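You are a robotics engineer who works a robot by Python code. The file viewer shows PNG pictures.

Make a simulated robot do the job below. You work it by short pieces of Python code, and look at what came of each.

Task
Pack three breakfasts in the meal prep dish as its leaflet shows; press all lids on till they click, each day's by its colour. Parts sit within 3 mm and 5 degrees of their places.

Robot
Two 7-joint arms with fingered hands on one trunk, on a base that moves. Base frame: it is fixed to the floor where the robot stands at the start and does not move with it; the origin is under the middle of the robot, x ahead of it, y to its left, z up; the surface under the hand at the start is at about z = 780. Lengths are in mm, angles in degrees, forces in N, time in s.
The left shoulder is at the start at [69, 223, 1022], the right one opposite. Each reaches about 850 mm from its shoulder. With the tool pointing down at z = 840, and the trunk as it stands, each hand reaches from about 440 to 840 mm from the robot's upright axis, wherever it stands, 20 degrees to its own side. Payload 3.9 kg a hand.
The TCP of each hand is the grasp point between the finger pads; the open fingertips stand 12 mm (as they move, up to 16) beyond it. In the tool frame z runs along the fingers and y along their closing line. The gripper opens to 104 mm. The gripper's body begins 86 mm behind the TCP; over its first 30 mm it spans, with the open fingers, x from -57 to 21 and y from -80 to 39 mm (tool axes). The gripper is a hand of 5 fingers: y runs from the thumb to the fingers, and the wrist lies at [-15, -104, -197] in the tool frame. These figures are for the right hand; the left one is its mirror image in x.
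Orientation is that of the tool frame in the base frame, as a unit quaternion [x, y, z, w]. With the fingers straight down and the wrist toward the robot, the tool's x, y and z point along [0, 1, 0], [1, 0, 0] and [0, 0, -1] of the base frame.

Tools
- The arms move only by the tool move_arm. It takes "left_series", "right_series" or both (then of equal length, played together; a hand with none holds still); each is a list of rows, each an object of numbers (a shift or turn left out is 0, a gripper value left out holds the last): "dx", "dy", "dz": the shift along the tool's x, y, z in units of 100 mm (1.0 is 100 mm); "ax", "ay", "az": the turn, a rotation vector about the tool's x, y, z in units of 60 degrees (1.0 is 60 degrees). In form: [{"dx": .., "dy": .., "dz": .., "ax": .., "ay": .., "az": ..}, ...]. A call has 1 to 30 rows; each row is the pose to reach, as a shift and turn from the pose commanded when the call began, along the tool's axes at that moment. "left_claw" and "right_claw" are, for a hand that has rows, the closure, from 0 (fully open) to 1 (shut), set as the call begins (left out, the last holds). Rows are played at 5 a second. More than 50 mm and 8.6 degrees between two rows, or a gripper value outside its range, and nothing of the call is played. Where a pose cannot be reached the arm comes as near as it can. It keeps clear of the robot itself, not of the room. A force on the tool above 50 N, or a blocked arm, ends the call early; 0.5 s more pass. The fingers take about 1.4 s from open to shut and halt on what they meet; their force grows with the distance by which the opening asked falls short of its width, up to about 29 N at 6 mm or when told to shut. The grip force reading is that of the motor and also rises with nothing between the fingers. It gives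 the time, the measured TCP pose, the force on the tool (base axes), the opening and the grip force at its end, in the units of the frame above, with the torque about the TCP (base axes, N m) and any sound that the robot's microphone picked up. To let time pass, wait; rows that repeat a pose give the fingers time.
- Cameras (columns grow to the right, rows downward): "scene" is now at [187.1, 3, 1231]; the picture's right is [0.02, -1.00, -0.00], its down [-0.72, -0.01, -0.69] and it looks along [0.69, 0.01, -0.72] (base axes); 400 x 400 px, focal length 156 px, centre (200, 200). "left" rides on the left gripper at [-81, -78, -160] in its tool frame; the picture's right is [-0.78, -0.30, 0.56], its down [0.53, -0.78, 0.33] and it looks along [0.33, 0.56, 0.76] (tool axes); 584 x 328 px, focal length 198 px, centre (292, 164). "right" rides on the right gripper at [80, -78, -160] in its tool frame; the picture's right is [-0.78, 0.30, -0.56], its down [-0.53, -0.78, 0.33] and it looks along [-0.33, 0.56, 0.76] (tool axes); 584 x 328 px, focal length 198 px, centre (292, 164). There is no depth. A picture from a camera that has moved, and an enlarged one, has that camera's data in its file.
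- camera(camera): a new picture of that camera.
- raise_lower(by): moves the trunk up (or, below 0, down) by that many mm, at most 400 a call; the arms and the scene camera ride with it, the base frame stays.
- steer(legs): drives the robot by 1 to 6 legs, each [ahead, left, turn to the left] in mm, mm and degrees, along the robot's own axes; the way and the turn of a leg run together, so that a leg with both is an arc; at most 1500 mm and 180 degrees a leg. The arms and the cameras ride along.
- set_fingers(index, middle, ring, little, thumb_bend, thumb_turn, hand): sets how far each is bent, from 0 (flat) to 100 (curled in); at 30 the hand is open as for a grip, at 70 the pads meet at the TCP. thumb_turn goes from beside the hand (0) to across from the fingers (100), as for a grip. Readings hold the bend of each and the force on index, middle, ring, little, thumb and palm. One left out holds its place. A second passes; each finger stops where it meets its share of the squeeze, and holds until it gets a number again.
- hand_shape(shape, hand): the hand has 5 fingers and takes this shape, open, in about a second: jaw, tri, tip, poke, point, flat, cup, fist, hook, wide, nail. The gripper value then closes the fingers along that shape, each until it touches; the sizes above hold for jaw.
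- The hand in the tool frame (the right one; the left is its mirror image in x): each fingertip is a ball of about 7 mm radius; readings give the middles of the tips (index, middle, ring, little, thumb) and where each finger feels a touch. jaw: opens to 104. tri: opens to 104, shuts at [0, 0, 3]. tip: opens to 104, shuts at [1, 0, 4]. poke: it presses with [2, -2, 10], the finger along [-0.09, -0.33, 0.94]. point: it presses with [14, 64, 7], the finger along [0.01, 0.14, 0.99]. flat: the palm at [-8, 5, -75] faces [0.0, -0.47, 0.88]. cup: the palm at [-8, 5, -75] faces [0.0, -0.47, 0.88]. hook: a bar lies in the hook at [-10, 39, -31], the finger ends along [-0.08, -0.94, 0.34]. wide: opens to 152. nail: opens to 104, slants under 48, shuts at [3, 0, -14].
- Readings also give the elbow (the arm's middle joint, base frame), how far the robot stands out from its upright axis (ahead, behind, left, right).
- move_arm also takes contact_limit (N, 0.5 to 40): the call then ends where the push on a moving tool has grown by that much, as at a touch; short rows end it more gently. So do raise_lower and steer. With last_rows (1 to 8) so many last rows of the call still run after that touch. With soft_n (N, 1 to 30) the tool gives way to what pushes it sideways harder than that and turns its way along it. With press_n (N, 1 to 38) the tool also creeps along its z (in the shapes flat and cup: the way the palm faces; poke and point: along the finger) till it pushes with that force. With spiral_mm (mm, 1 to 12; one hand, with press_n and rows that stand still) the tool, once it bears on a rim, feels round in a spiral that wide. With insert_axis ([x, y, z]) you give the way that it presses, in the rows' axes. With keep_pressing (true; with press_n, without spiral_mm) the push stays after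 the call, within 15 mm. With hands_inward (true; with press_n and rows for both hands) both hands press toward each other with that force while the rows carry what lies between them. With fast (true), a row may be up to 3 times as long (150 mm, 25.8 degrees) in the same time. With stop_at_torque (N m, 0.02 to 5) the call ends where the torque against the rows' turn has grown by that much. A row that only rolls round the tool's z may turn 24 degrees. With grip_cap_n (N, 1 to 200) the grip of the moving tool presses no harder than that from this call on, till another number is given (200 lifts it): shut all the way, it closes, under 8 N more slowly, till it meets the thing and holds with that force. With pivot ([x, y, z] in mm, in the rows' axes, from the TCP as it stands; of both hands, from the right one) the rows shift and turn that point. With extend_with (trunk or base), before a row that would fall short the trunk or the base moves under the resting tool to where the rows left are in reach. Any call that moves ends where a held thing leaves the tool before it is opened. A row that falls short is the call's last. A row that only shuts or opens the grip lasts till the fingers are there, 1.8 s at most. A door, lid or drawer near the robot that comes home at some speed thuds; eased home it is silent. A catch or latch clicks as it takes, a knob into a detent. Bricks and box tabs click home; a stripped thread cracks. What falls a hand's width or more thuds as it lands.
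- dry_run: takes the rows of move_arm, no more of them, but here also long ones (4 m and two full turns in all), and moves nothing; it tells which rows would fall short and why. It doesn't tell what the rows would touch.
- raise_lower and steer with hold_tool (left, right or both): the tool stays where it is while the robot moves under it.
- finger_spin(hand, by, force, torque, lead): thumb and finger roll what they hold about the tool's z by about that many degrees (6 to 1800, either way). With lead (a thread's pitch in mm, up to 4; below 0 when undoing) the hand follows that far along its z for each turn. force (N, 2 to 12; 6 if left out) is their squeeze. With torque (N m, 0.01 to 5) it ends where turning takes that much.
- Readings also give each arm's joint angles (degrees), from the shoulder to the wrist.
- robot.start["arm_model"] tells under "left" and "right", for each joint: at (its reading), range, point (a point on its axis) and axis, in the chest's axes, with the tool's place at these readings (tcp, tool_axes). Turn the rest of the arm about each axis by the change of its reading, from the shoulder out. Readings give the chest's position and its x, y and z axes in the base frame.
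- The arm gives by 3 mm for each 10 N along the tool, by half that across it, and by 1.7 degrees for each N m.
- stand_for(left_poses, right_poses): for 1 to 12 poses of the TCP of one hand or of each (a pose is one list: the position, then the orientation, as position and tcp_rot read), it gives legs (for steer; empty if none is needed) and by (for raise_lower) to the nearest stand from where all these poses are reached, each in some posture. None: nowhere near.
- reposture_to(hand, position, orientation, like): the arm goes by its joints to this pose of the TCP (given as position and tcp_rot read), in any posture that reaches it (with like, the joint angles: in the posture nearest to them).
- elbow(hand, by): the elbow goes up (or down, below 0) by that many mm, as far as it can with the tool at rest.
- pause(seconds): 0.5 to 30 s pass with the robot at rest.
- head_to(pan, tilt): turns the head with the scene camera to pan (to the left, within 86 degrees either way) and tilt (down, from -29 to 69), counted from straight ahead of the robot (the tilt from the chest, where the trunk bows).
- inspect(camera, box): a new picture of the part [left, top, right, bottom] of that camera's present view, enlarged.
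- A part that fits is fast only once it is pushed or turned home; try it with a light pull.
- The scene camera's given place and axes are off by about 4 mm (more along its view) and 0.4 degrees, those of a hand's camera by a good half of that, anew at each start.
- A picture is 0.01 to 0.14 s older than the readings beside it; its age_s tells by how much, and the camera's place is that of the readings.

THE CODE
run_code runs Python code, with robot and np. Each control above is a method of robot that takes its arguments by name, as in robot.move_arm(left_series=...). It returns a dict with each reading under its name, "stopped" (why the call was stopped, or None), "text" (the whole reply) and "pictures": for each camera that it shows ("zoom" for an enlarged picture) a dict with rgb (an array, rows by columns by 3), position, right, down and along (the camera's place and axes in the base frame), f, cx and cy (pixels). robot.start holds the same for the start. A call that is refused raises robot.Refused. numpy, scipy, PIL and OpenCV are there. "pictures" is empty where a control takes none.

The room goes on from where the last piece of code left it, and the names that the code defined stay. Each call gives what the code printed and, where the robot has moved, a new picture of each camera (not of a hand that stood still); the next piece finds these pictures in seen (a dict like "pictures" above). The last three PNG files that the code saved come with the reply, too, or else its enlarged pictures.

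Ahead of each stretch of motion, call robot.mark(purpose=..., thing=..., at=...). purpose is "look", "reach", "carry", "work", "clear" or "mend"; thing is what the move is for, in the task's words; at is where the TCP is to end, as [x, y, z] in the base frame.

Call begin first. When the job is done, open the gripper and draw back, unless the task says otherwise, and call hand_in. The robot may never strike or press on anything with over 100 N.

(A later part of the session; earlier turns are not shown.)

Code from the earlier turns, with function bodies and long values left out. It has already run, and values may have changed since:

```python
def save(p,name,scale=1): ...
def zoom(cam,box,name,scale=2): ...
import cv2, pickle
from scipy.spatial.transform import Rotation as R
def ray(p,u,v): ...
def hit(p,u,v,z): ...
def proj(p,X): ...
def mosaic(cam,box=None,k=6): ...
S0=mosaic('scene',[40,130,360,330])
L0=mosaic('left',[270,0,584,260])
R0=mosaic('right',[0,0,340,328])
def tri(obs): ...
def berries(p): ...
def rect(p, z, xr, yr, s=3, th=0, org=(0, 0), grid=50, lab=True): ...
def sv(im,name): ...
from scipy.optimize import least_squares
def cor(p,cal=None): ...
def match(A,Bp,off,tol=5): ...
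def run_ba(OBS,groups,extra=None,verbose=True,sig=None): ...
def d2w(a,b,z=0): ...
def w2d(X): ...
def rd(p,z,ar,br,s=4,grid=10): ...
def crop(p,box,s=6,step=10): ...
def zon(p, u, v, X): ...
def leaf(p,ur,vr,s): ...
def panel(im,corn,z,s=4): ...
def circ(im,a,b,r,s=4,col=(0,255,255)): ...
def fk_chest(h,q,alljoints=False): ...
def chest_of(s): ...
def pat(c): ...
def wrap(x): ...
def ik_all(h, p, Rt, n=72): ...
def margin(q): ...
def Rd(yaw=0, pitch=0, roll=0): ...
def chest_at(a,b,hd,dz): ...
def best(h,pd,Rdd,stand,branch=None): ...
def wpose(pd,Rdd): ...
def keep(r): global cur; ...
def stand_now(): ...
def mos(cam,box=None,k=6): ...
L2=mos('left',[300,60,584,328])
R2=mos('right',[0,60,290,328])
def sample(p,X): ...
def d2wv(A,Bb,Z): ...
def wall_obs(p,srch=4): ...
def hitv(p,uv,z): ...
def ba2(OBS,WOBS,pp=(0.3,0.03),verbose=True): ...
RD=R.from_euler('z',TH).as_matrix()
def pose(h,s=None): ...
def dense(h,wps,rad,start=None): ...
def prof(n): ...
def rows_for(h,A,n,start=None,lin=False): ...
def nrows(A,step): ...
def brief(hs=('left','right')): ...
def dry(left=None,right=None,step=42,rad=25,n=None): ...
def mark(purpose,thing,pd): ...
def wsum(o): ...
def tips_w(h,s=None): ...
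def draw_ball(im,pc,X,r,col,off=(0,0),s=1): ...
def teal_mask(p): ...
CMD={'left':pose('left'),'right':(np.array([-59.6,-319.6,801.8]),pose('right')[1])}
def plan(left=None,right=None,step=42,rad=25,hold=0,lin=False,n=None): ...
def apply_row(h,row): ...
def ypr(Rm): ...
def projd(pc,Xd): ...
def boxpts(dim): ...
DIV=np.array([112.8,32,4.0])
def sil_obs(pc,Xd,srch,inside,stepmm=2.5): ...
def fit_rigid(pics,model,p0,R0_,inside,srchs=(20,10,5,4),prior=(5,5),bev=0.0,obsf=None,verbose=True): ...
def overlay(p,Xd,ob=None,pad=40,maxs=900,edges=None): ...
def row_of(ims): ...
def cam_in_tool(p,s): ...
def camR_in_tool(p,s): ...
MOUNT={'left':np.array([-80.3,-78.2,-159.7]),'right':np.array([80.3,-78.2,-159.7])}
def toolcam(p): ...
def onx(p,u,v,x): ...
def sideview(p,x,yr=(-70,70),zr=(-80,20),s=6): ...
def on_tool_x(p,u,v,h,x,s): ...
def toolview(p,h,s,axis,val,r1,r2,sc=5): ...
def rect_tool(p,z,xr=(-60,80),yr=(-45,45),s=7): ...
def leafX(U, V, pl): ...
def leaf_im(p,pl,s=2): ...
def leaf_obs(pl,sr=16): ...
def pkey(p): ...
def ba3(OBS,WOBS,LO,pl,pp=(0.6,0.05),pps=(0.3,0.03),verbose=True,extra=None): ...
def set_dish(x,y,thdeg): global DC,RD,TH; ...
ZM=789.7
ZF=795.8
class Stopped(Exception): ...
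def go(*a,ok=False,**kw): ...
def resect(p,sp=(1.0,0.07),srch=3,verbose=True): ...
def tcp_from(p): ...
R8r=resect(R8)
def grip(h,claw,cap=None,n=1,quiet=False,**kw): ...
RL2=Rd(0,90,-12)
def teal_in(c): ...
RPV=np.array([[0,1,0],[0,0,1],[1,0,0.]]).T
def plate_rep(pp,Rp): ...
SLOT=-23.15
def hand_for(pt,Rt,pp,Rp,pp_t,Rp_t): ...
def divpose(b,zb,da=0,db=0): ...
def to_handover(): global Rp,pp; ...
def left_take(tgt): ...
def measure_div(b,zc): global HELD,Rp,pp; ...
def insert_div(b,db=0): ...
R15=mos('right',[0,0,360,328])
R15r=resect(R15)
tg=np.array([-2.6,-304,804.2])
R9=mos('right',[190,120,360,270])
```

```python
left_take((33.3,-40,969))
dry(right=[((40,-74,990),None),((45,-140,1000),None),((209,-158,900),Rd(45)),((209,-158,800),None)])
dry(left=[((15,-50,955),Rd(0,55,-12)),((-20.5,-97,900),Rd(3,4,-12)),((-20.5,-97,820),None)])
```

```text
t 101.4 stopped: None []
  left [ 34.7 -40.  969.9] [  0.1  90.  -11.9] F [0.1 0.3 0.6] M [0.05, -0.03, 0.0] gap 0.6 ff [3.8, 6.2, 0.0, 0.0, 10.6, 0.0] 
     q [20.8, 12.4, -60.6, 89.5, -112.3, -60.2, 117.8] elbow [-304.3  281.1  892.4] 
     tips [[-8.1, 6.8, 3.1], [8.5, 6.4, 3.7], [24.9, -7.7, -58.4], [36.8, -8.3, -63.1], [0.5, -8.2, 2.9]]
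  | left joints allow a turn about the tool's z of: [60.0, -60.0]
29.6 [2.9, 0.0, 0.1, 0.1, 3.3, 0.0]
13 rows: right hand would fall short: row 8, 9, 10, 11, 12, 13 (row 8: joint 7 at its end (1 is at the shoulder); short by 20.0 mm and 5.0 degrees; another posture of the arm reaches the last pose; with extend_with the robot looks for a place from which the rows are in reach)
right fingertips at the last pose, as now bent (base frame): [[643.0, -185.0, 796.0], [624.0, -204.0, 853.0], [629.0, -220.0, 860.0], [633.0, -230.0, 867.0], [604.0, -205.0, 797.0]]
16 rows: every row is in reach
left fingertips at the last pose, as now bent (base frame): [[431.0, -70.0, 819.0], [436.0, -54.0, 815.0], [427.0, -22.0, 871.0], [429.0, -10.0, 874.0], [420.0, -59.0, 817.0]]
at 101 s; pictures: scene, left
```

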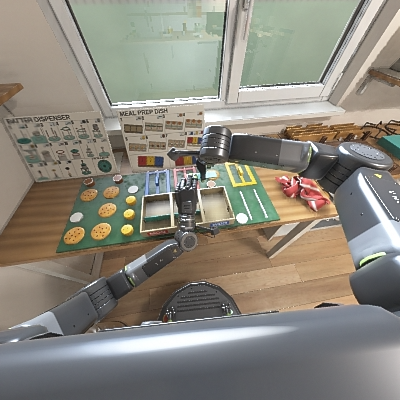

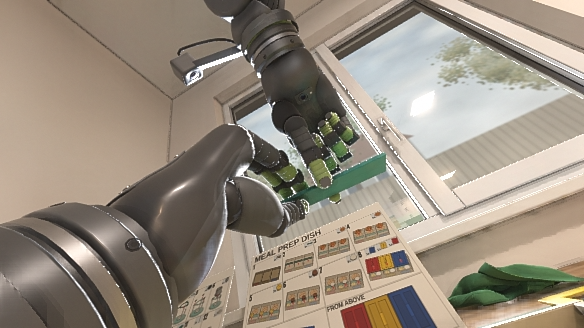

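```python
mark('clear','divider',(60,-300,1000))
grip('right',0.56,quiet=True)
go(right=[((40,-74,992),None),((55,-200,1000),None)],rad=12,step=40,quiet=True)
RI=Rd(0,3,-12)
mark('carry','divider',(-21,-96,869))
go(left=[((20,-55,955),Rd(0,55,-12)),((-21,-96,900),RI),((-21,-96,869),None)],right=[((60,-300,1000),None),((60,-301,1000),None)],rad=30,step=38,hold=1,quiet=True)
brief(); measure_div(-126,859)
```

```text
t 109.3 stopped: None []
  left [-20.7 -95.7 868.7] [  0.1   3.2 -12. ] F [0.5 0.4 0.3] M [0.0, -0.01, -0.01] gap 0.0 ff [5.2, 6.3, 0.1, 0.1, 11.4, 0.0] 
     q [31.6, 0.1, -52.7, 104.0, -4.7, -91.5, 61.9] elbow [-248.4  207.7  913.9] 
     tips [[-8.6, 6.8, 4.5], [9.6, 5.3, 3.7], [25.5, -4.0, -66.7], [37.1, -6.1, -69.8], [1.1, -8.3, 2.1]]
  right [  59.6 -301.3 1000.9] [-0.  -0.1  0.1] F [-0.8 -0.5  0.9] M [0.02, -0.02, 0.02] gap 46.2 ff [0.1, 0.0, 0.1, 0.1, 0.1, 0.0] 
     q [82.9, 58.8, -78.0, 103.3, -117.9, 67.5, -136.3] elbow [-289.3 -492.8 1169.4] 
     tips [[0.5, 30.6, 3.2], [-8.5, -4.2, -46.7], [-24.7, -7.1, -55.7], [-37.4, -8.4, -61.6], [-0.2, -30.9, 2.7]]
  | left joints allow a turn about the tool's z of: [240.0, -30.0]
  | right joints allow a turn about the tool's z of: [180.0, -20.0]
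resect left [('b', -63, 2, -0.4), ('b', -186, 5, -0.7), ('a', 87, 4, 1.4), ('a', -87, 8, 0.7)] corr [-0.5, 0.53, -0.7, 0.0, 0.03, 0.0] sd [0.27, 0.3, 0.3] rms 0.31
resect scene [('b', 186, 7, 0.2), ('b', 63, 5, 0.3), ('b', -186, 4, 0.3), ('a', 87, 11, -0.1), ('a', -87, 7, -0.2)] corr [0.09, -0.11, 0.02, -0.02, 0.0, 0.0] sd [0.34, 0.42, 0.35] rms 0.29
fit n [86, 43] medres 0.15 dx [2.0, -1.28, 3.48, 0.81, 0.37, 2.72] sd [0.48, 0.27, 0.89, 0.32, 0.21, 0.18]
plate [-21.15, -127.28, 862.48] rot about a,b,z [0.81, 0.37, 2.72] low right [-18.58, -183.38, 845.67] low left [-23.93, -70.72, 847.29]
mid-plane tool y -1.41 fingers say -0.62 tcp [-21.4 -95.7 869.1] [-21. -96. 869.]
at 109 s; pictures: scene, right, left, a.png
```

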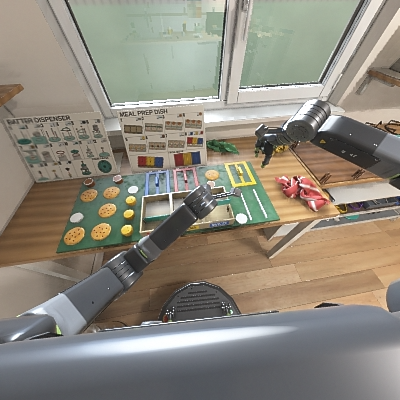

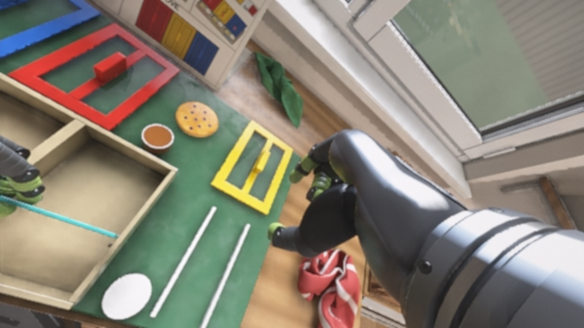

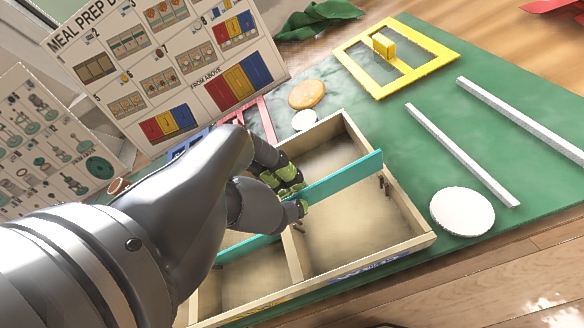

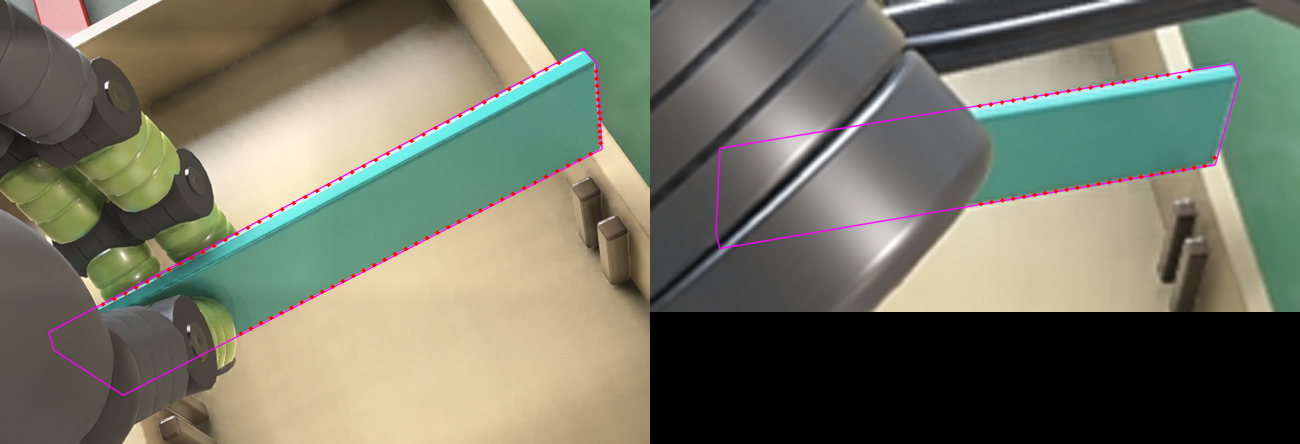

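```python
go(left=[divpose(-126,840)],n=4,hold=1,quiet=True); print(cur['left_finger forces'])
Lx=mos('left',[230,40,560,328]); Sx=mos('scene',[130,160,255,245]); Rx=mos('right',[0,60,200,328])
Lr=resect(Lx); Sr=resect(Sx,(0.7,0.04)); Rr=resect(Rx); pt,Rt=tcp_from(Lr)
pp,Rp,ob=fit_rigid([Lr,Sr,Rr],boxpts(DIV),np.array([SLOT,-126,856]),RPV,teal_in,bev=0.2,srchs=(10,5,4),prior=(1.5,5,5,4,4,4)); plate_rep(pp,Rp)
sv(row_of([overlay(p,pp+boxpts(DIV)@Rp.T,o,maxs=600,pad=pd_) for p,o,pd_ in zip((Lr,Sr,Rr),ob,(60,20,50))]),'a.png')
CMD['left']=(pt,Rt); HELD=(pt,Rt,pp,Rp)
```

```text
[5.1, 6.3, 0.0, 0.0, 11.4, 0.0]
resect left [('b', -63, 1, 0.3), ('b', -186, 4, 0.8), ('a', 87, 4, 0.3), ('a', -87, 7, 0.4)] corr [-0.48, -0.59, 0.32, -0.02, 0.01, 0.0] sd [0.25, 0.33, 0.32] rms 0.33
resect scene [('b', 186, 7, 0.2), ('b', 63, 5, 0.3), ('b', -63, 1, 0.1), ('b', -186, 4, 0.3), ('a', 87, 11, -0.1), ('a', -87, 7, -0.2)] corr [0.12, -0.07, 0.05, -0.02, 0.0, -0.0] sd [0.34, 0.43, 0.35] rms 0.34
resect right [('b', -63, 3, 1.0), ('b', -186, 6, 0.8), ('a', 87, 8, 0.2), ('a', -87, 2, -0.5)] corr [0.15, -0.64, -0.75, -0.02, -0.01, 0.03] sd [0.42, 0.4, 0.41] rms 0.32
fit n [86, 53, 96] medres 0.24 dx [1.68, -0.73, -2.55, 0.09, 0.33, 0.19] sd [0.03, 0.06, 0.07, 0.11, 0.07, 0.05]
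plate [-21.47, -126.73, 853.45] rot about a,b,z [0.09, 0.33, 0.19] low right [-21.37, -183.1, 837.36] low left [-21.75, -70.3, 837.53]
at 111 s; pictures: scene, left, a.png
```

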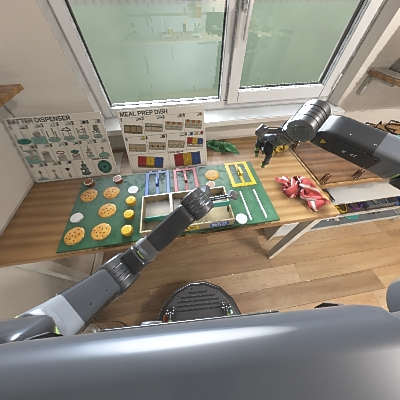

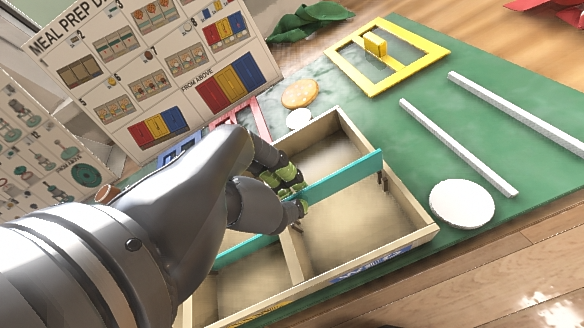

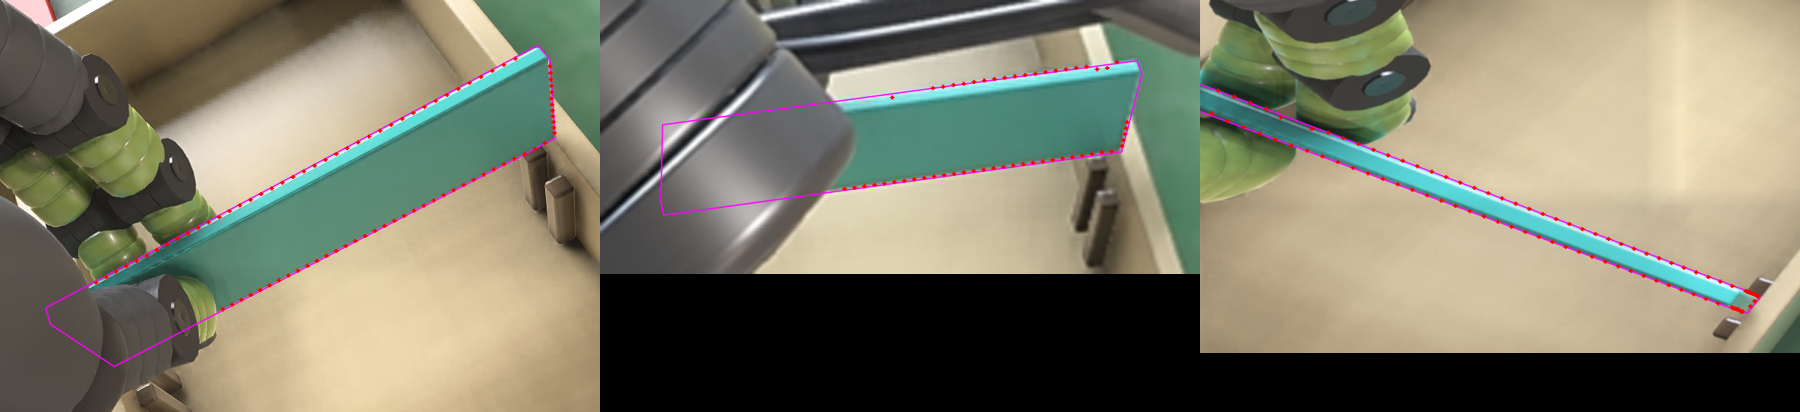

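```python
b=-126
mark('carry','divider',divpose(b,ZF)[0])
go(left=[divpose(b,837.5,0,0.15),divpose(b,ZF-1.5,0,0.15)],rad=0,step=4,contact_limit=4,ok=True)
print('plate bottom',pose('left')[0][2]-(divpose(b,0)[0][2]))
```

```text
t 113.7 stopped: None []
  left [-21.7 -93.7 819.3] [ -2.5   4.  -12.8] F [ 2.9 -0.7  2.1] M [0.0, 0.04, 0.0] gap 0.0 ff [6.3, 7.1, 0.1, 0.0, 11.5, 0.1] 
     q [27.9, 3.6, -54.6, 100.7, -5.3, -81.2, 62.8] elbow [-265.5  229.6  903.4] 
     tips [[-8.9, 5.9, 4.2], [9.6, 5.3, 3.7], [25.5, -4.0, -66.7], [37.1, -6.1, -69.8], [1.1, -8.3, 2.1]]
  | left joints allow a turn about the tool's z of: [230.0, -30.0]
plate bottom 796.0868675085716
at 114 s; pictures: scene, left
```

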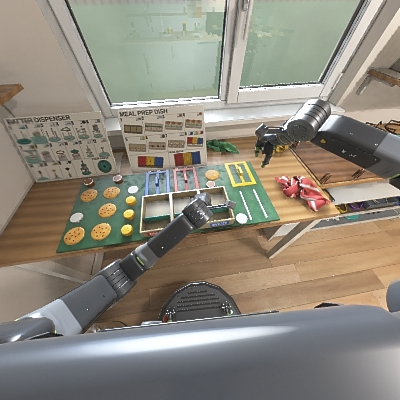

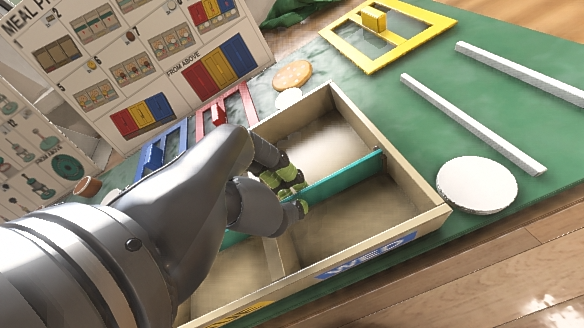

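```python
mark('clear','divider',(-10,20,930))
CMD['left']=(CMD['left'][0],CMD['left'][1])
grip('left',0.72,quiet=True)
go(left=[(CMD['left'][0]+[0,0,50],None),((0,120,920),Rd(-20)),((-10,300,900),Rd(-47))],rad=30,step=42,quiet=True); brief(['left'])
cp_,cR_=chest_of(cur); sa,sb,sh=stand_now(); print(stand_now(),w2d(cp_))
Rz0=R.from_euler('z',sh,degrees=True).as_matrix(); CO=Rz0.T@(w2d(cp_)-[sa,sb,0]); CRr=Rz0.T@RD.T@cR_
def chest_at(a,b,hd,dz):
    Rz=R.from_euler('z',hd,degrees=True).as_matrix(); return np.array([a,b,dz])+Rz@CO,Rz@CRr
PS=[('pk far','left',(167,460,801),Rd(-47)),('pk near','left',(-40,361,801),Rd(-47)),('pk MON hi','left',(31,126,880),Rd(-47)),('pk WED','left',(31,-126,817),Rd(-47)),('pk WEDhi','left',(31,-126,880),Rd(-47)),
('egg','left',(-56,251,815),Rd(-52)),('egg hi','left',(-56,251,880),Rd(-52)),('egg MONhi','left',(-57,151,880),Rd(-52)),('egg TUEhi','left',(-57,25,880),Rd(-52)),('egg WED','left',(-57,-101,822),Rd(-52)),
('cup1','left',(243,468,815),Rd(0)),('cup1-30','left',(243,468,815),Rd(-30)),('cupM','left',(-57,101,822),Rd(-130)),('cupT','left',(-57,-25,822),Rd(-130)),('cupM50','left',(-57,101,822),Rd(50)),('cupT50','left',(-57,-25,822),Rd(50)),
('blue','left',(193,130,820),Rd(-90)),('blueW','left',(0,-126,860),Rd(-90)),('red','left',(193,-15,820),Rd(-90)),('redM','left',(0,126,860),Rd(-90)),
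('Rpk','right',(209,-158,801),Rd(47)),('RpkW','right',(31,-126,807),Rd(47)),('Rcap','right',(-73,-232,801),Rd(50)),('RcupW','right',(-57,-151,822),Rd(50)),('RcupWhi','right',(-57,-151,880),Rd(50)),('Ryel','right',(197,-307,820),Rd(90)),('RyelT','right',(0,0,860),Rd(90)),('Rred','right',(193,-15,820),Rd(90))]
stands=[(sa,sb,sh,0),(-400,15,sh,0),(-380,15,sh,0),(-380,50,sh,0),(-380,15,sh,60),(-350,15,sh,0)]
for n,h,pd,Rr in PS: print('%-10s'%n,' '.join('%4d/%4d'%(best(h,pd,Rr,s,-1)[0],best(h,pd,Rr,s,1)[0]) for s in stands))
```

```text
t 119.0 stopped: None []
  left [-10.9 298.6 899.7] [-46.8   0.3  -0.1] F [ 0.5 -0.2  0.2] M [0.03, -0.02, -0.03] gap 29.9 ff [0.0, 0.0, 0.0, 0.0, 0.1, 0.1] 
     q [18.8, 64.0, -18.1, 110.3, 77.9, -63.5, -17.9] elbow [-343.1  521.7 1057.1] 
     tips [[-8.8, 22.0, 4.3], [9.1, 22.5, 3.8], [24.7, -7.1, -56.2], [36.4, -7.8, -62.5], [0.9, -21.7, 3.1]]
  | left joints allow a turn about the tool's z of: [170.0, -160.0]
(np.float64(-456.19719518329475), np.float64(14.848012315288798), np.float64(-3.7838453570793007)) [-477.7   15.1 1193.3]
pk far      -99/ -99   40/  40   49/  49   57/  57   36/  36   56/  59
pk near      43/  36   33/  33   30/  30   26/  26   38/  38   26/  26
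pk MON hi    38/  20   25/  25   21/  21   22/  22   27/  27   15/  15
pk WED       32/  31   34/  28   34/  25   28/  26   33/  18   35/  21
pk WEDhi     33/  33   35/  33   35/  32   29/  29   34/  26   35/  30
egg          30/  28   20/  20   17/  17   15/  15   25/  25   12/  12
egg hi       24/  20   14/  14   10/  10    8/   8   16/  16    5/   5
egg MONhi    20/  20   10/  10    6/   6    6/   6   12/  12    1/   1
egg TUEhi    25/  25   14/  14   11/  11   14/  14   17/  13    6/   6
egg WED      40/  25   34/  17   31/  15   33/  18   38/   7   27/  12
cup1        -99/ -99   45/  30   53/  28   59/  24   42/  31   63/  26
cup1-30     -99/ -99  -99/ -99   29/  29   40/  40  -99/ -99   45/  45
cupM         47/  47   42/  42   38/  38   40/  40   45/  45   32/  32
cupT         42/  42   46/  46   47/  47   41/  41   45/  45   41/  41
cupM50       17/  22   10/  19    7/  19    6/  19    9/  17    1/  17
cupT50       16/  16    4/   4    2/   2  -90/ -90    6/   6   -6/  -6
blue        -99/ -99   39/  39   50/  50   48/  48   38/  38   54/  56
blueW        33/  29   36/  23   37/  21   31/  18   36/  24   38/  19
red         -99/ -99   27/  27   33/  33   27/  27   25/  25   39/  39
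redM         50/  45   36/  36   32/  32   32/  30   38/  38   26/  26
Rpk         -99/ -99   47/  33   51/  30   54/  34   46/  36   56/  28
RpkW         51/  20   39/  23   34/  28   35/  22   42/  25   28/  27
Rcap         34/  30   24/  24   20/  20   23/  23   29/  29   16/  16
RcupW        31/  22   21/  21   17/  17   18/  18   25/  23   12/  12
RcupWhi      26/  16   15/  15   11/  11   12/  12   17/  17    6/   6
Ryel        -99/ -99  -99/ -99  -99/ -99  -99/ -99  -99/ -99   25/  25
RyelT        46/  40   47/  31   42/  29   40/  30   48/  36   36/  26
Rred        -99/ -99  -99/ -99   24/  24   29/  29  -99/ -99   33/  33
at 119 s; pictures: scene, left
```

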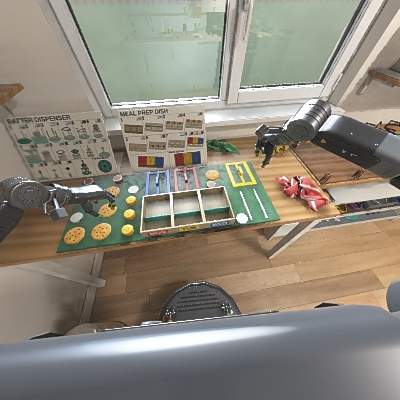

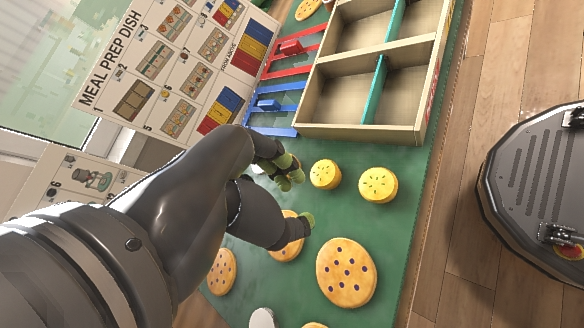

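```python
def resync():
    for h in CMD: CMD[h]=pose(h)
mark('reach','pancake',(45,295,900))
keep(robot.steer(legs=[[58,3.8,0]])); print(cur['stopped'],stand_now()); resync()
keep(robot.hand_shape(shape='tip',hand='left')); brief()
S20=mos('scene',[40,150,290,265]); S20r=resect(S20,(0.7,0.04))
L20=mos('left',[150,0,480,328]); L20r=resect(L20)
sv(rd(S20r,828.6,(-100,100),(-200,200),3.5,20),'a.png')
s_=stand_now()+(0,)
for n,h,pd,Rr in PS[20:]:
    m,q=best(h,pd,Rr,s_,-1); print(n,round(m),q)
print(best('right',(200,-170,930),Rd(47),s_,-1))
```

```text
None (np.float64(-398.91828797636646), np.float64(19.139490985875966), np.float64(-4.383845357079302))
t 121.4 stopped: None []
  left [ 48.2 297.7 900.6] [-46.7   0.3  -0.1] F [-0.3  0.6 -0.8] M [0.02, 0.04, -0.01] gap 103.7 ff [0.1, 0.1, 0.0, 0.1, 0.0, 0.1] 
     q [18.8, 63.9, -18.1, 110.4, 77.8, -63.6, -17.8] elbow [-280.7  520.6 1055.4] 
     tips [[-1.3, 58.1, 3.1], [9.8, -2.7, -44.4], [24.7, -7.1, -56.2], [36.4, -7.8, -62.5], [0.4, -57.8, 2.0]]
  right [ 119.6 -300.7 1000.8] [-0.  -0.2 -0. ] F [ 0.1  0.3 -0.3] M [0.03, 0.03, -0.04] gap 46.2 ff [0.1, 0.0, 0.0, 0.0, 0.0, 0.0] 
     q [82.9, 58.9, -77.9, 103.3, -117.8, 67.5, -136.5] elbow [-228.3 -494.  1170.9] 
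     tips [[0.5, 30.6, 3.2], [-8.5, -4.2, -46.7], [-24.7, -7.1, -55.7], [-37.4, -8.4, -61.6], [-0.2, -30.9, 2.7]]
resect scene [('b', 186, 7, 0.1), ('b', 63, 7, 0.2), ('b', -63, 7, 0.3), ('b', -186, 7, 0.3), ('a', 87, 15, -0.2), ('a', -87, 15, -0.2)] corr [0.17, -0.23, 0.19, -0.0, 0.01, -0.0] sd [0.31, 0.38, 0.29] rms 0.19
resect left [('b', 186, 6, -0.0), ('b', 63, 6, -0.1), ('a', 87, 9, 0.6)] corr [-0.45, -0.05, -0.16, -0.01, 0.01, 0.01] sd [0.45, 0.29, 0.46] rms 0.15
Rpk 47 [  72.1   24.2  -89.6   51.6  101.6  -40.3  -35.   329.6 -339.4  -94.7]
RpkW 39 [  75.2   45.5 -103.7  104.7   57.8  -33.5   21.4  271.8 -443.6  -67.4]
Rcap 25 [  81.3   69.2 -118.6  119.2   60.8  -22.8    6.9  167.5 -523.9  -30.1]
RcupW 21 [  84.2   56.3 -117.9  122.6   44.9  -30.7   33.4  232.2 -486.4  -30. ]
RcupWhi 16 [ 102.3   56.  -128.   128.    53.5  -30.2   35.   232.3 -486.5   29.1]
Ryel -99 None
RyelT 47 [  77.9   28.2  -96.1   96.5   96.3  -46.4  -33.9  328.5 -360.7  -65. ]
Rred -99 None
(np.float64(55.86074688424552), array([  85. ,   32.9,  -90.3,   67.1,   99.9,  -49.4,  -22.7,  322.6, -384.3,  -25.6]))
at 121 s; pictures: scene, right, left, a.png
```

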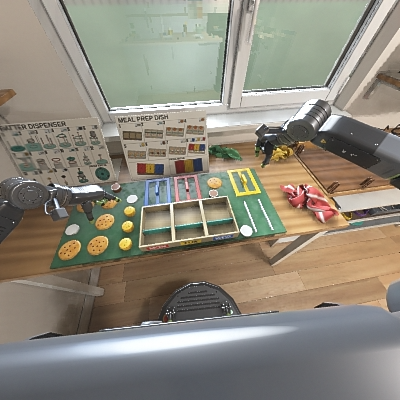

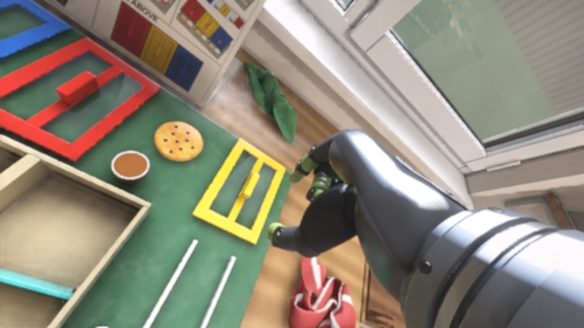

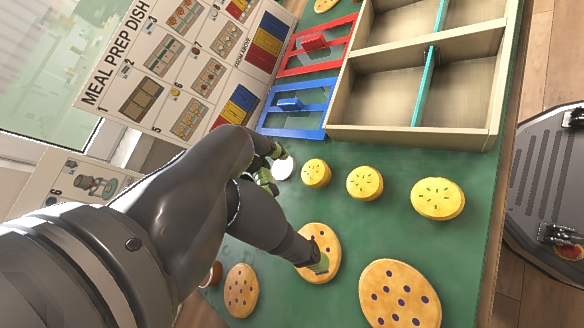

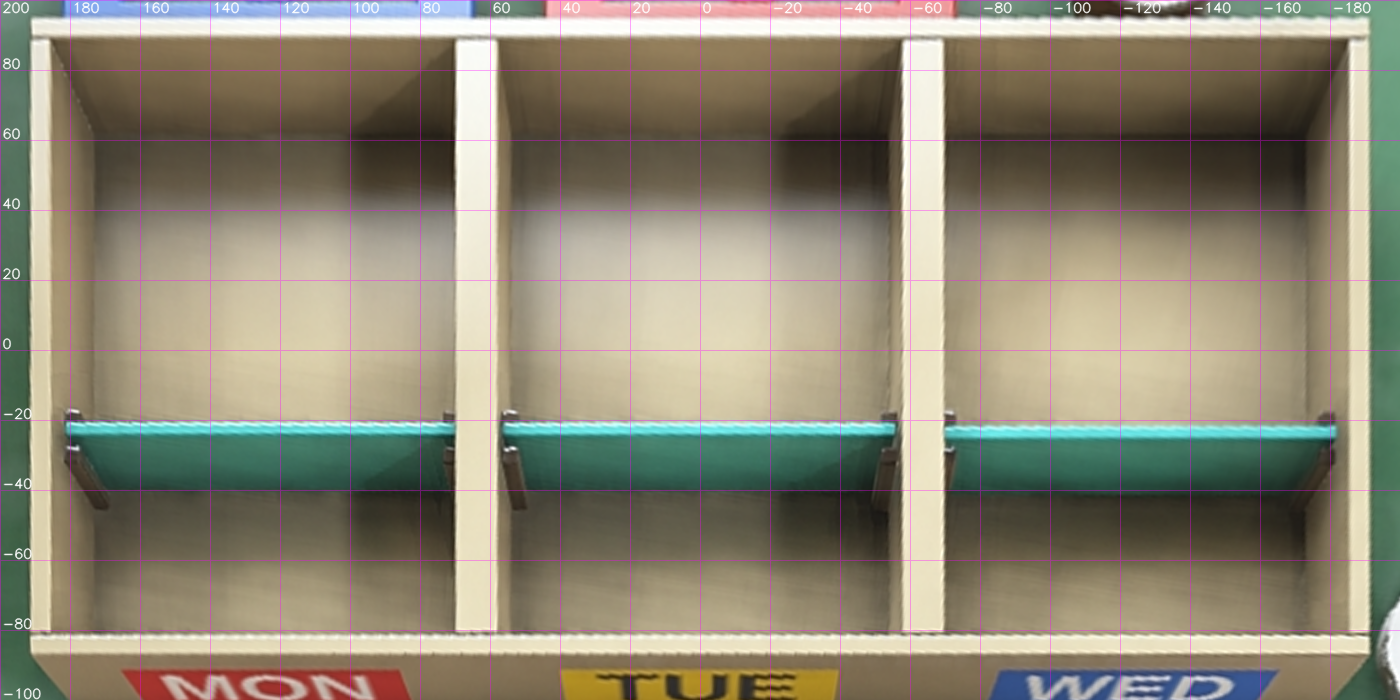

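```python
def rings(prof,n=48):
    t=np.linspace(0,2*np.pi,n,endpoint=False)
    return np.vstack([np.c_[r_*np.cos(t),r_*np.sin(t),np.full(n,z)] for r_,z in prof])
def notgreen(c): return (c[...,0]>=c[...,1]-6)
def orange(c): return (c[...,0]-c[...,2]>45)&(c[...,0]>c[...,1]+12)
def yellow(c): return (c[...,0]-c[...,2]>70)&(c[...,0]>=c[...,1]-5)
def fit_round(pics,proff,c0,par0,inside,srchs=(12,6,4),psd=3,zsd=0.01,verbose=True):
    pcs=[cor(p) for p in pics]; x=np.r_[0,0,0,np.zeros(len(par0))]; c0=np.array(c0,float); par0=np.array(par0,float)
    X=lambda x:c0+x[:3]+rings(proff(par0+x[3:]))
    for sr in srchs:
        Xd=X(x); ob=[]
        for pc in pcs:
            vis=((d2wv(Xd[:,0],Xd[:,1],Xd[:,2])-pc['position'])@pc['along']>30).all()
            ob.append(sil_obs(pc,Xd,sr,inside,stepmm=4) if vis else [])
        arr=[(pc,np.array([o[0] for o in O]),np.array([o[1] for o in O]),np.array([o[2] for o in O]),np.array([o[3] for o in O]),np.array([o[4] for o in O])) for pc,O in zip(pcs,ob) if O]
        def f(x):
            Xd=X(x); res=[]
            for pc,I,J,T,U,Nn in arr:
                Y=Xd[I]*(1-T[:,None])+Xd[J]*T[:,None]; res.append(((projd(pc,Y)-U)*Nn).sum(1)*np.linalg.norm(Y-w2d(pc['position']),axis=1)/pc['f']/0.3)
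            res.append(x/np.r_[8,8,zsd,np.zeros(len(par0))+psd]); return np.concatenate(res)
        s=least_squares(f,x,loss='cauchy',f_scale=max(2,sr/3)); x=s.x
    if verbose: print('n',[len(o) for o in ob],'med',round(0.3*np.median(np.abs(s.fun)),2),'c',(c0+x[:3]).round(1),'par',(par0+x[3:]).round(1))
    return c0+x[:3],par0+x[3:],ob
PKp=lambda p:[(p[0]-2,0),(p[0],2),(p[0],p[1]-2.5),(p[0]-2.5,p[1])]
EGp=lambda p:[(p[0],0),(p[1],p[3]-4.5),(p[2],p[3])]
CUp=lambda p:[(p[0],0),(p[1],p[2]-2),(p[1],p[2])]
CAp=lambda p:[(p[0],0),(p[1],p[2])]
V0=[resect(p,verbose=False) for p in (L0,S0,R0,L2,R2)]+[L20r,S20r]
PK={};EG={};CU={};CA={}
for i,c in enumerate([(-40,361),(-42,463),(62,355),(167,355),(167,460),(209,-158)]): PK[i]=fit_round(V0,PKp,(*c,ZM),(37.5,10),orange,psd=1)
for i,c in enumerate([(-57,251),(17,251),(92,251)]): EG[i]=fit_round(V0,EGp,(*c,ZM),(17.5,22.3,19.5,28),yellow)
for i,c in enumerate([(243,468),(243,330),(130,-133)]): CU[i]=fit_round(V0+([R8r] if i==2 else []),CUp,(*c,ZM),(18,21.3,28),notgreen,srchs=(20,10,5,4))
for i,c in enumerate([(46,482),(170,251),(-73,-231)]): CA[i]=fit_round(V0+([Rr,Lr,R15r] if i==2 else []),CAp,(*c,ZM),(23.7,23.7,10),notgreen)
def ovr(p,F,pf,j,maxs=440,pad=25): return overlay(p,F[0]+rings(pf(F[1])),F[2][j],maxs=maxs,pad=pad)
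sv(row_of([ovr(V0[5],EG[1],EGp,5),ovr(V0[2],CU[1],CUp,2),ovr(Lr,CA[2],CAp,8),ovr(V0[5],PK[0],PKp,5)]),'a.png')
```

```text
n [100, 105, 0, 96, 0, 71, 100] med 0.32 c [-38.2 361.4 792.1] par [38.2  6.8]
n [100, 106, 0, 96, 0, 0, 100] med 0.29 c [-40.5 463.9 792.5] par [38.2  6.8]
n [100, 108, 27, 96, 0, 80, 98] med 0.29 c [ 64.7 354.9 792.2] par [38.2  6.5]
n [100, 108, 104, 96, 0, 3, 39] med 0.31 c [169.6 354.6 792.3] par [38.2  6.7]
n [100, 108, 33, 96, 0, 104, 39] med 0.29 c [169.7 459.5 792.6] par [38.2  6.6]
n [0, 101, 97, 95, 96, 30, 96] med 0.29 c [ 209.4 -158.1  792.1] par [38.3  6.5]
n [96, 98, 0, 96, 0, 96, 110] med 0.07 c [-55.2 250.1 789.7] par [18.7 22.5 20.3 24.9]
n [106, 94, 27, 96, 0, 97, 107] med 0.08 c [ 19.8 250.  789.7] par [18.7 22.5 20.1 25. ]
n [105, 103, 91, 96, 26, 80, 101] med 0.09 c [ 94.8 249.9 790.4] par [19.  22.5 20.2 24.4]
n [41, 45, 0, 100, 0, 18, 3] med 0.26 c [245.6 470.4 789.7] par [20.7 21.2 24.9]
n [68, 63, 106, 89, 64, 0, 81] med 0.15 c [244.7 329.8 791.9] par [20.8 21.1 24.6]
n [0, 48, 76, 70, 82, 19, 64, 11] med 0.13 c [ 128.5 -133.8  792.3] par [20.9 21.2 23.9]
n [98, 80, 0, 100, 0, 0, 98] med 0.06 c [ 46.9 480.5 790.5] par [24.1 24.2  8.5]
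n [93, 95, 99, 73, 74, 64, 93] med 0.12 c [169.8 249.8 790.5] par [24.2 24.1  8.3]
Traceback (most recent call last):
  File "code76", line 34, in <module>
    for i,c in enumerate([(46,482),(170,251),(-73,-231)]): CA[i]=fit_round(V0+([Rr,Lr,R15r] if i==2 else []),CAp,(*c,ZM),(23.7,23.7,10),notgreen)
                                                                 ~~~~~~~~~^^^^^^^^^^^^^^^^^^^^^^^^^^^^^^^^^^^^^^^^^^^^^^^^^^^^^^^^^^^^^^^^^^^^^^^
  File "code76", line 9, in fit_round
    pcs=[cor(p) for p in pics]; x=np.r_[0,0,0,np.zeros(len(par0))]; c0=np.array(c0,float); par0=np.array(par0,float)
         ~~~^^^
  File "code8", line 6, in cor
    c=(cal or CAL)[p['cam']]
                   ~^^^^^^^
IndexError: only integers, slices (`:`), ellipsis (`...`), numpy.newaxis (`None`) and integer or boolean arrays are valid indices
at 121 s; pictures: none, as the robot has not moved
```

```python
def fit_round(pics,proff,c0,par0,inside,srchs=(12,6,4),psd=3,zsd=0,verbose=True,obsf=None):
    pcs=[cor(p) for p in pics]; x=np.zeros(3+len(par0)); c0=np.array(c0,float); par0=np.array(par0,float)
    sc=np.r_[8,8,zsd,np.zeros(len(par0))+psd]
    X=lambda x:c0+(x*sc)[:3]+rings(proff(par0+(x*sc)[3:]))
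    for sr in srchs:
        Xd=X(x); ob=[]
        for pc in pcs:
            vis=((d2wv(Xd[:,0],Xd[:,1],Xd[:,2])-pc['position'])@pc['along']>30).all()
            ob.append((obsf or sil_obs)(pc,Xd,sr,inside,stepmm=4) if vis else [])
        arr=[(pc,np.array([o[0] for o in O]),np.array([o[1] for o in O]),np.array([o[2] for o in O]),np.array([o[3] for o in O]),np.array([o[4] for o in O])) for pc,O in zip(pcs,ob) if O]
        fs=max(2,sr/3)
        def f(x):
            Xd=X(x); res=[]
            for pc,I,J,T,U,Nn in arr:
                Y=Xd[I]*(1-T[:,None])+Xd[J]*T[:,None]; e=((projd(pc,Y)-U)*Nn).sum(1)*np.linalg.norm(Y-w2d(pc['position']),axis=1)/pc['f']/0.3
                res.append(np.sign(e)*fs*np.sqrt(np.log1p((e/fs)**2))*0.5)
            res.append(x); return np.concatenate(res)
        s=least_squares(f,x); x=s.x
    y=x*sc
    if verbose: print('n',[len(o) for o in ob],'med',round(0.6*np.median(np.abs(s.fun)),2),'c',(c0+y[:3]).round(1),'par',(par0+y[3:]).round(1))
    return c0+y[:3],par0+y[3:],ob
PKp=lambda p:[(p[0]-2.5,0),(p[0],3),(p[0],p[1]-3),(p[0]-2.5,p[1])]
EGp=lambda p:[(p[0],0),(p[1],p[3]-p[4]),(p[2],p[3])]
for i,c in enumerate([(-40,361),(-42,463),(62,355),(167,355),(167,460),(209,-158)]): PK[i]=fit_round(V0,PKp,(*c,ZM),(38.2,10),orange,psd=1)
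for i,c in enumerate([(-55,250),(20,250),(95,250)]): EG[i]=fit_round(V0,EGp,(*c,ZM),(18.5,22.5,19.5,27,6),yellow)
for i,c in enumerate([(245,470),(245,330),(129,-134)]): CU[i]=fit_round(V0+([R8r] if i==2 else []),CUp,(*c,ZM),(20,21.3,28),notgreen,srchs=(20,10,5,4))
for i,c in enumerate([(46,482),(170,251),(-73,-231)]): CA[i]=fit_round(V0+([Lr,R15r] if i==2 else []),CAp,(*c,ZM),(24,24,9.5),notgreen)
def ovr(p,F,pf,j,maxs=440,pad=25): return overlay(p,F[0]+rings(pf(F[1])),F[2][j],maxs=maxs,pad=pad)
sv(row_of([ovr(V0[1],EG[1],EGp,1),ovr(V0[2],CU[1],CUp,2),ovr(Lr,CA[2],CAp,7),ovr(V0[2],PK[3],PKp,2)]),'a.png')
```

```text
n [100, 107, 0, 96, 0, 61, 100] med 0.3 c [-38.  361.6 789.7] par [38.1  9.3]
n [100, 102, 0, 100, 0, 0, 104] med 0.31 c [-40.3 464.5 789.7] par [38.1  9.3]
n [100, 108, 21, 96, 0, 80, 102] med 0.34 c [ 65.1 355.2 789.7] par [38.1  8.9]
n [100, 108, 106, 100, 0, 4, 41] med 0.33 c [170.  355.1 789.7] par [37.9  9.5]
n [102, 108, 24, 100, 0, 106, 42] med 0.33 c [170.4 460.3 789.7] par [37.9  9.2]
n [0, 107, 99, 97, 99, 25, 99] med 0.36 c [ 209.6 -158.4  789.7] par [38.1  9.1]
n [96, 98, 0, 96, 0, 96, 110] med 0.07 c [-55.2 250.1 789.7] par [18.7 22.5 20.  25.3  5. ]
n [106, 94, 27, 96, 0, 98, 107] med 0.08 c [ 19.8 250.  789.7] par [18.7 22.5 19.9 25.4  4.9]
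n [108, 97, 91, 96, 27, 81, 103] med 0.1 c [ 94.8 249.9 789.7] par [18.7 22.5 20.3 25.   4.5]
n [39, 45, 0, 99, 0, 18, 2] med 0.24 c [245.7 470.4 789.7] par [20.7 21.2 24.8]
n [73, 65, 110, 86, 64, 0, 82] med 0.31 c [244.9 330.  789.7] par [20.  21.2 26.4]
n [0, 49, 77, 71, 83, 4, 65, 13] med 0.12 c [ 128.6 -133.9  789.7] par [20.3 21.2 26.4]
n [98, 80, 0, 100, 0, 0, 99] med 0.11 c [ 47.  480.8 789.7] par [23.8 24.1  9.1]
n [95, 95, 99, 73, 74, 65, 94] med 0.14 c [169.9 249.9 789.7] par [23.9 24.1  9.1]
n [0, 100, 0, 0, 52, 0, 91, 79, 80] med 0.12 c [ -72.  -230.5  789.7] par [24.1 24.3  8.7]
at 121 s; pictures: a.png
```

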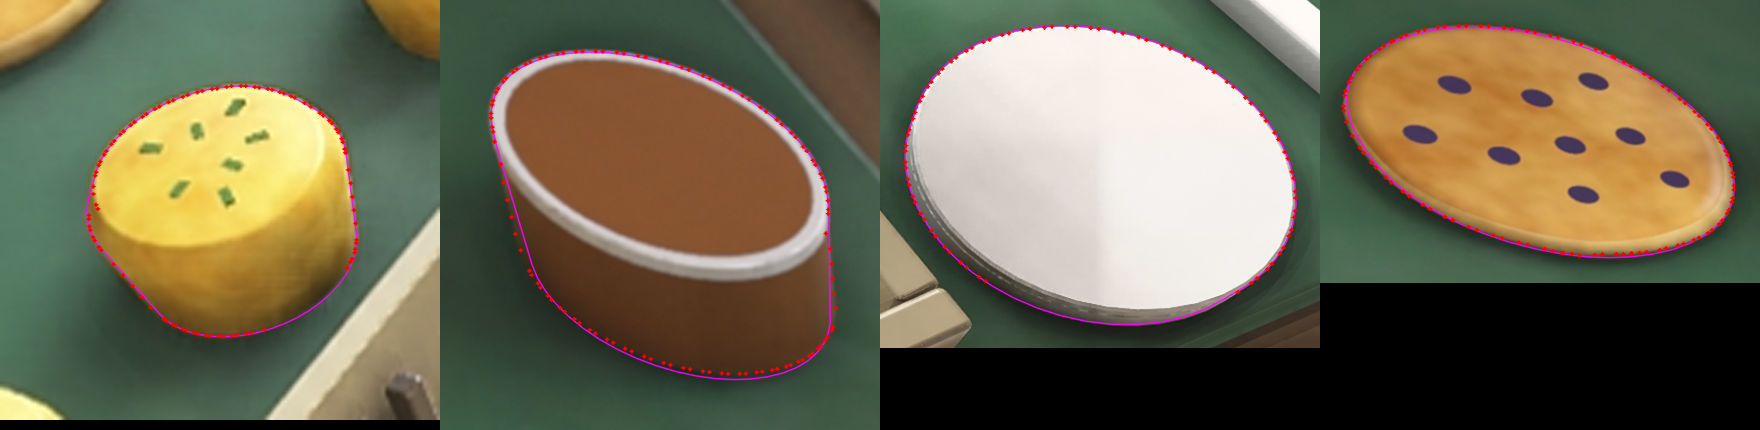

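```python
cp_,cR_=chest_of(cur); q0=np.array(cur['right_joint angles'])
for tgtp in ((200,-170,930),):
    q1=best('right',tgtp,Rd(47),stand_now()+(0,),-1)[1][:7]
    for t in np.linspace(0,1,9):
        p_,Rt_,pts_,_=fk_chest('right',q0+(q1-q0)*t,True); W_=lambda x:w2d(cp_+cR_@x)
        print(round(t,2),'tcp',W_(p_),'cam',W_(p_+Rt_@MOUNT['right']),'wrist',W_(pts_[5]))
```

```text
0.0 tcp [ 115.9 -301.6 1002.7] cam [  37.4 -221.5 1162.3] wrist [  11.2 -316.9 1199.7]
0.12 tcp [ 111.4 -185.8 1024.3] cam [  69.3 -215.6 1212.5] wrist [  31.1 -311.9 1190.7]
0.25 tcp [ 131.2 -115.6 1096.5] cam [ 118.  -248.4 1238.8] wrist [  50.1 -305.9 1181.6]
0.38 tcp [ 185.6 -108.7 1169.5] cam [ 164.2 -296.8 1217. ] wrist [  68.2 -299.2 1172.4]
0.5 tcp [ 257.2 -152.1 1194.8] cam [ 184.2 -328.2 1153.5] wrist [  85.3 -291.8 1163.3]
0.62 tcp [ 312.4 -209.4 1153.4] cam [ 169.1 -321.2 1082.3] wrist [ 101.4 -283.7 1154.6]
0.75 tcp [ 322.2 -241.4 1065.2] cam [ 132.  -277.5 1041.6] wrist [ 116.5 -275.2 1146.2]
0.88 tcp [ 279.9 -226.4  976.7] cam [  98.8 -219.5 1049. ] wrist [ 130.6 -266.2 1138.4]
1.0 tcp [ 203.3 -170.   934. ] cam [  91.  -173.2 1093.5] wrist [ 143.6 -256.8 1131.3]
at 121 s; pictures: none, as the robot has not moved
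```

```python
mark('reach','pancake',(209.6,-158.4,826))
keep(robot.reposture_to(hand='right',position=[float(x) for x in d2w(200,-170,930)],orientation=[float(x) for x in R.from_matrix(RD@Rd(47)).as_quat()],like=[float(x) for x in q1]))
print(cur['stopped']); CMD['right']=(np.array([200,-170,930.]),Rd(47)); print(pose('right')[0])
go(right=[((209.6,-158.4,860),None),((209.6,-158.4,826),None)],left=[((-38,361.6,870),Rd(-47)),((-38,361.6,826),None)],rad=20,step=30,hold=1,left_claw=0.17,right_claw=0.17)
R21=mos('right',[0,60,380,328]); R21r=resect(R21)
for nm,(a_,b_) in (('cam',tcp_from(R21)),('resect',tcp_from(R21r)),('read',pose('right')),('cmd',CMD['right'])): print(nm,a_,ypr(b_))
F=fit_round([R21r],PKp,PK[5][0],(38.1,9.2),orange,psd=0.3)
sv(row_of([cv2.resize(R21['rgb'][200:1300,1000:2200],None,fx=.7,fy=.7,interpolation=cv2.INTER_AREA),ovr(R21r,F,PKp,0,600)]),'a.png')
```

```text
None
[ 201.1 -170.4  930.1]
t 130.3 stopped: None []
  left [-39.4 362.9 825.9] [-47.    0.    0.2] F [0.6 0.  0.2] M [-0.01, -0.01, 0.01] gap 89.0 ff [0.0, 0.0, 0.0, 0.0, 0.0, 0.1] 
     q [-32.6, 74.6, 11.8, 114.0, 88.2, -41.4, -33.4] elbow [-369.1  553.1 1110.5] 
     tips [[-0.2, 50.0, 3.8], [9.1, -3.6, -47.4], [24.7, -7.1, -56.2], [36.4, -7.8, -62.5], [0.4, -50.8, 3.0]]
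  right [ 209.3 -159.4  826.9] [47.  -0.  -0.2] F [-0.7 -0.  -0.8] M [-0.01, -0.02, -0.05] gap 87.2 ff [0.0, 0.0, 0.0, 0.1, 0.0, 0.0] 
     q [72.6, 27.8, -86.0, 58.8, 94.8, -42.9, -28.2] elbow [-122.1 -365.4 1097.4] 
     tips [[-0.6, 49.4, 3.6], [-8.5, -4.2, -46.7], [-24.7, -7.1, -55.7], [-37.4, -8.4, -61.6], [-0.1, -51.0, 3.1]]
  | left joints allow a turn about the tool's z of: [170.0, -150.0]
  | right joints allow a turn about the tool's z of: [10.0, -30.0]
resect right [('b', -63, 2, -1.5), ('a', 87, 6, -0.6)] corr [0.51, 1.09, 0.48, 0.01, -0.0, 0.0] sd [0.25, 0.74, 1.08] rms 0.53
cam [ 209.  -159.6  827.4] [47.  -0.  -0.4]
resect [ 209.5 -158.5  827.9] [47.   0.  -0.4]
read [ 209.3 -159.4  826.9] [47.  -0.  -0.2]
cmd [ 209.6 -158.4  826. ] [47. -0.  0.]
n [87] med 0.14 c [ 210.7 -158.9  789.7] par [38.4  9.4]
at 130 s; pictures: scene, right, left, a.png
```

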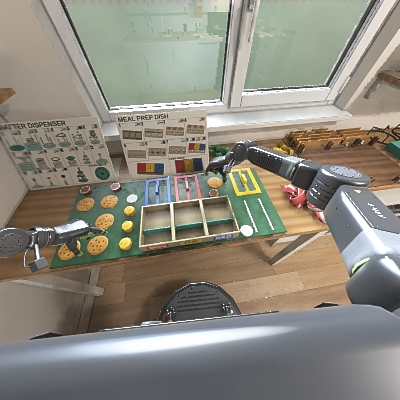

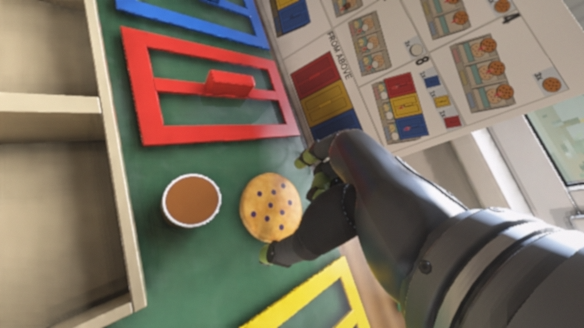

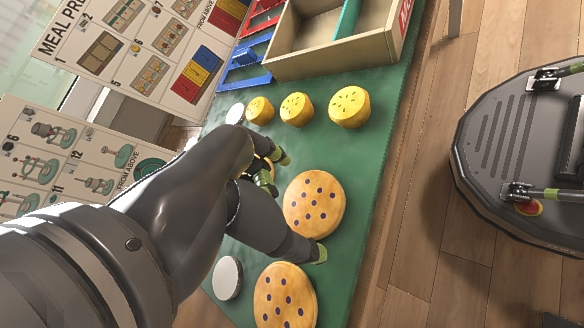

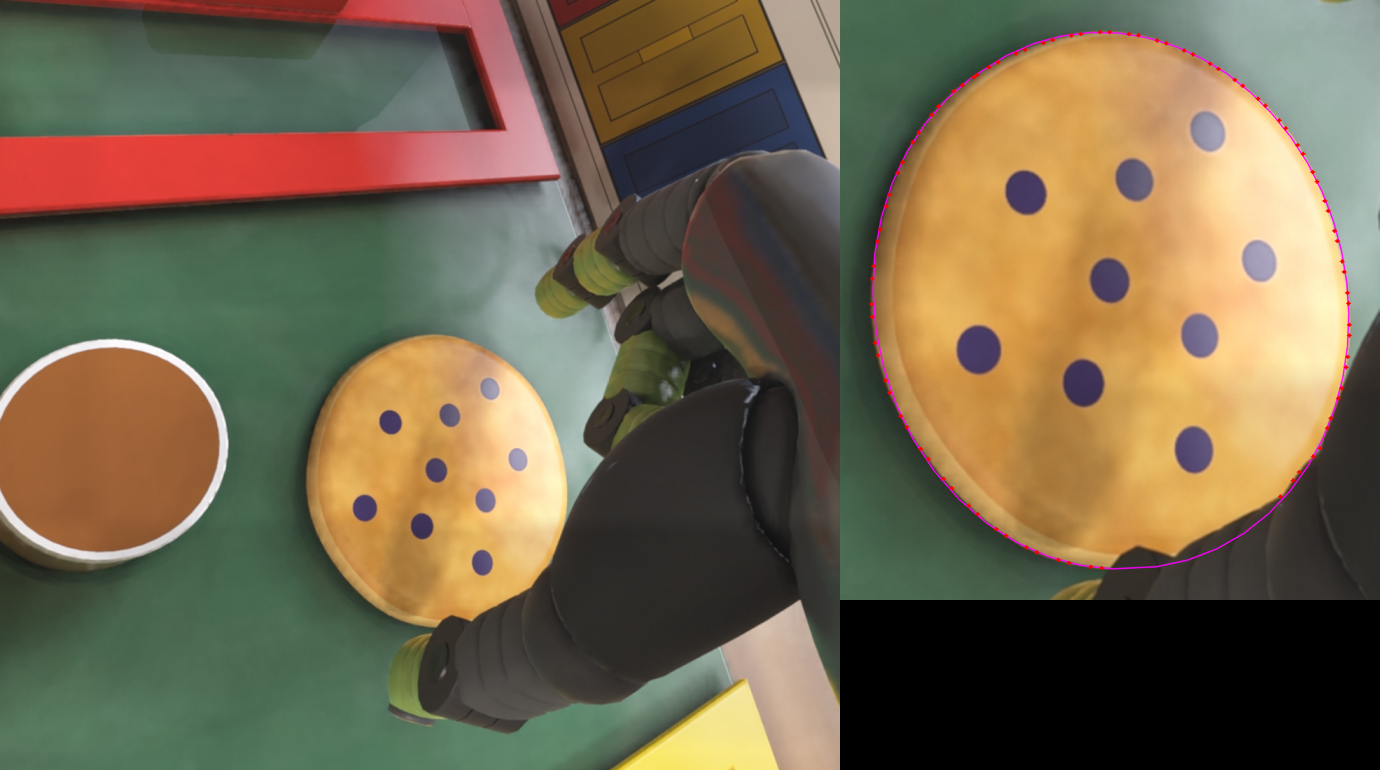

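```python
CMD['right']=(np.array([209.4,-158.8,826.7]),CMD['right'][1])
mark('reach','pancake',(209.8,-158.4,801))
go(right=[((209.8,-158.4,806),None)],step=12,quiet=True)
go(right=[((209.8,-158.4,798),None)],step=2,lin=True,contact_limit=2.5,ok=True)
```

```text
t 132.8 stopped: stopped in row 4 (right hand): the force on the tool changed by as much as was asked; the commanded pose now lies on the row's line, as far along as the tool got []
  right [ 208.6 -158.3  801. ] [47.  -0.  -0.2] F [-0.4 -0.7  0.7] M [0.01, 0.0, 0.0] gap 87.2 ff [0.5, 0.0, 0.0, 0.0, 0.4, 0.0] 
     q [70.0, 25.7, -86.2, 54.4, 96.6, -40.7, -32.2] elbow [-120.  -352.3 1085.4] 
     tips [[-0.6, 49.4, 3.6], [-8.5, -4.2, -46.7], [-24.7, -7.1, -55.7], [-37.4, -8.4, -61.6], [-0.1, -51.0, 3.1]]
  | right joints allow a turn about the tool's z of: [10.0, -30.0]
  | stopped in row 4 (right hand): the force on the tool changed by as much as was asked; the commanded pose now lies on the row's line, as far along as the tool got
at 133 s; pictures: scene, right
```

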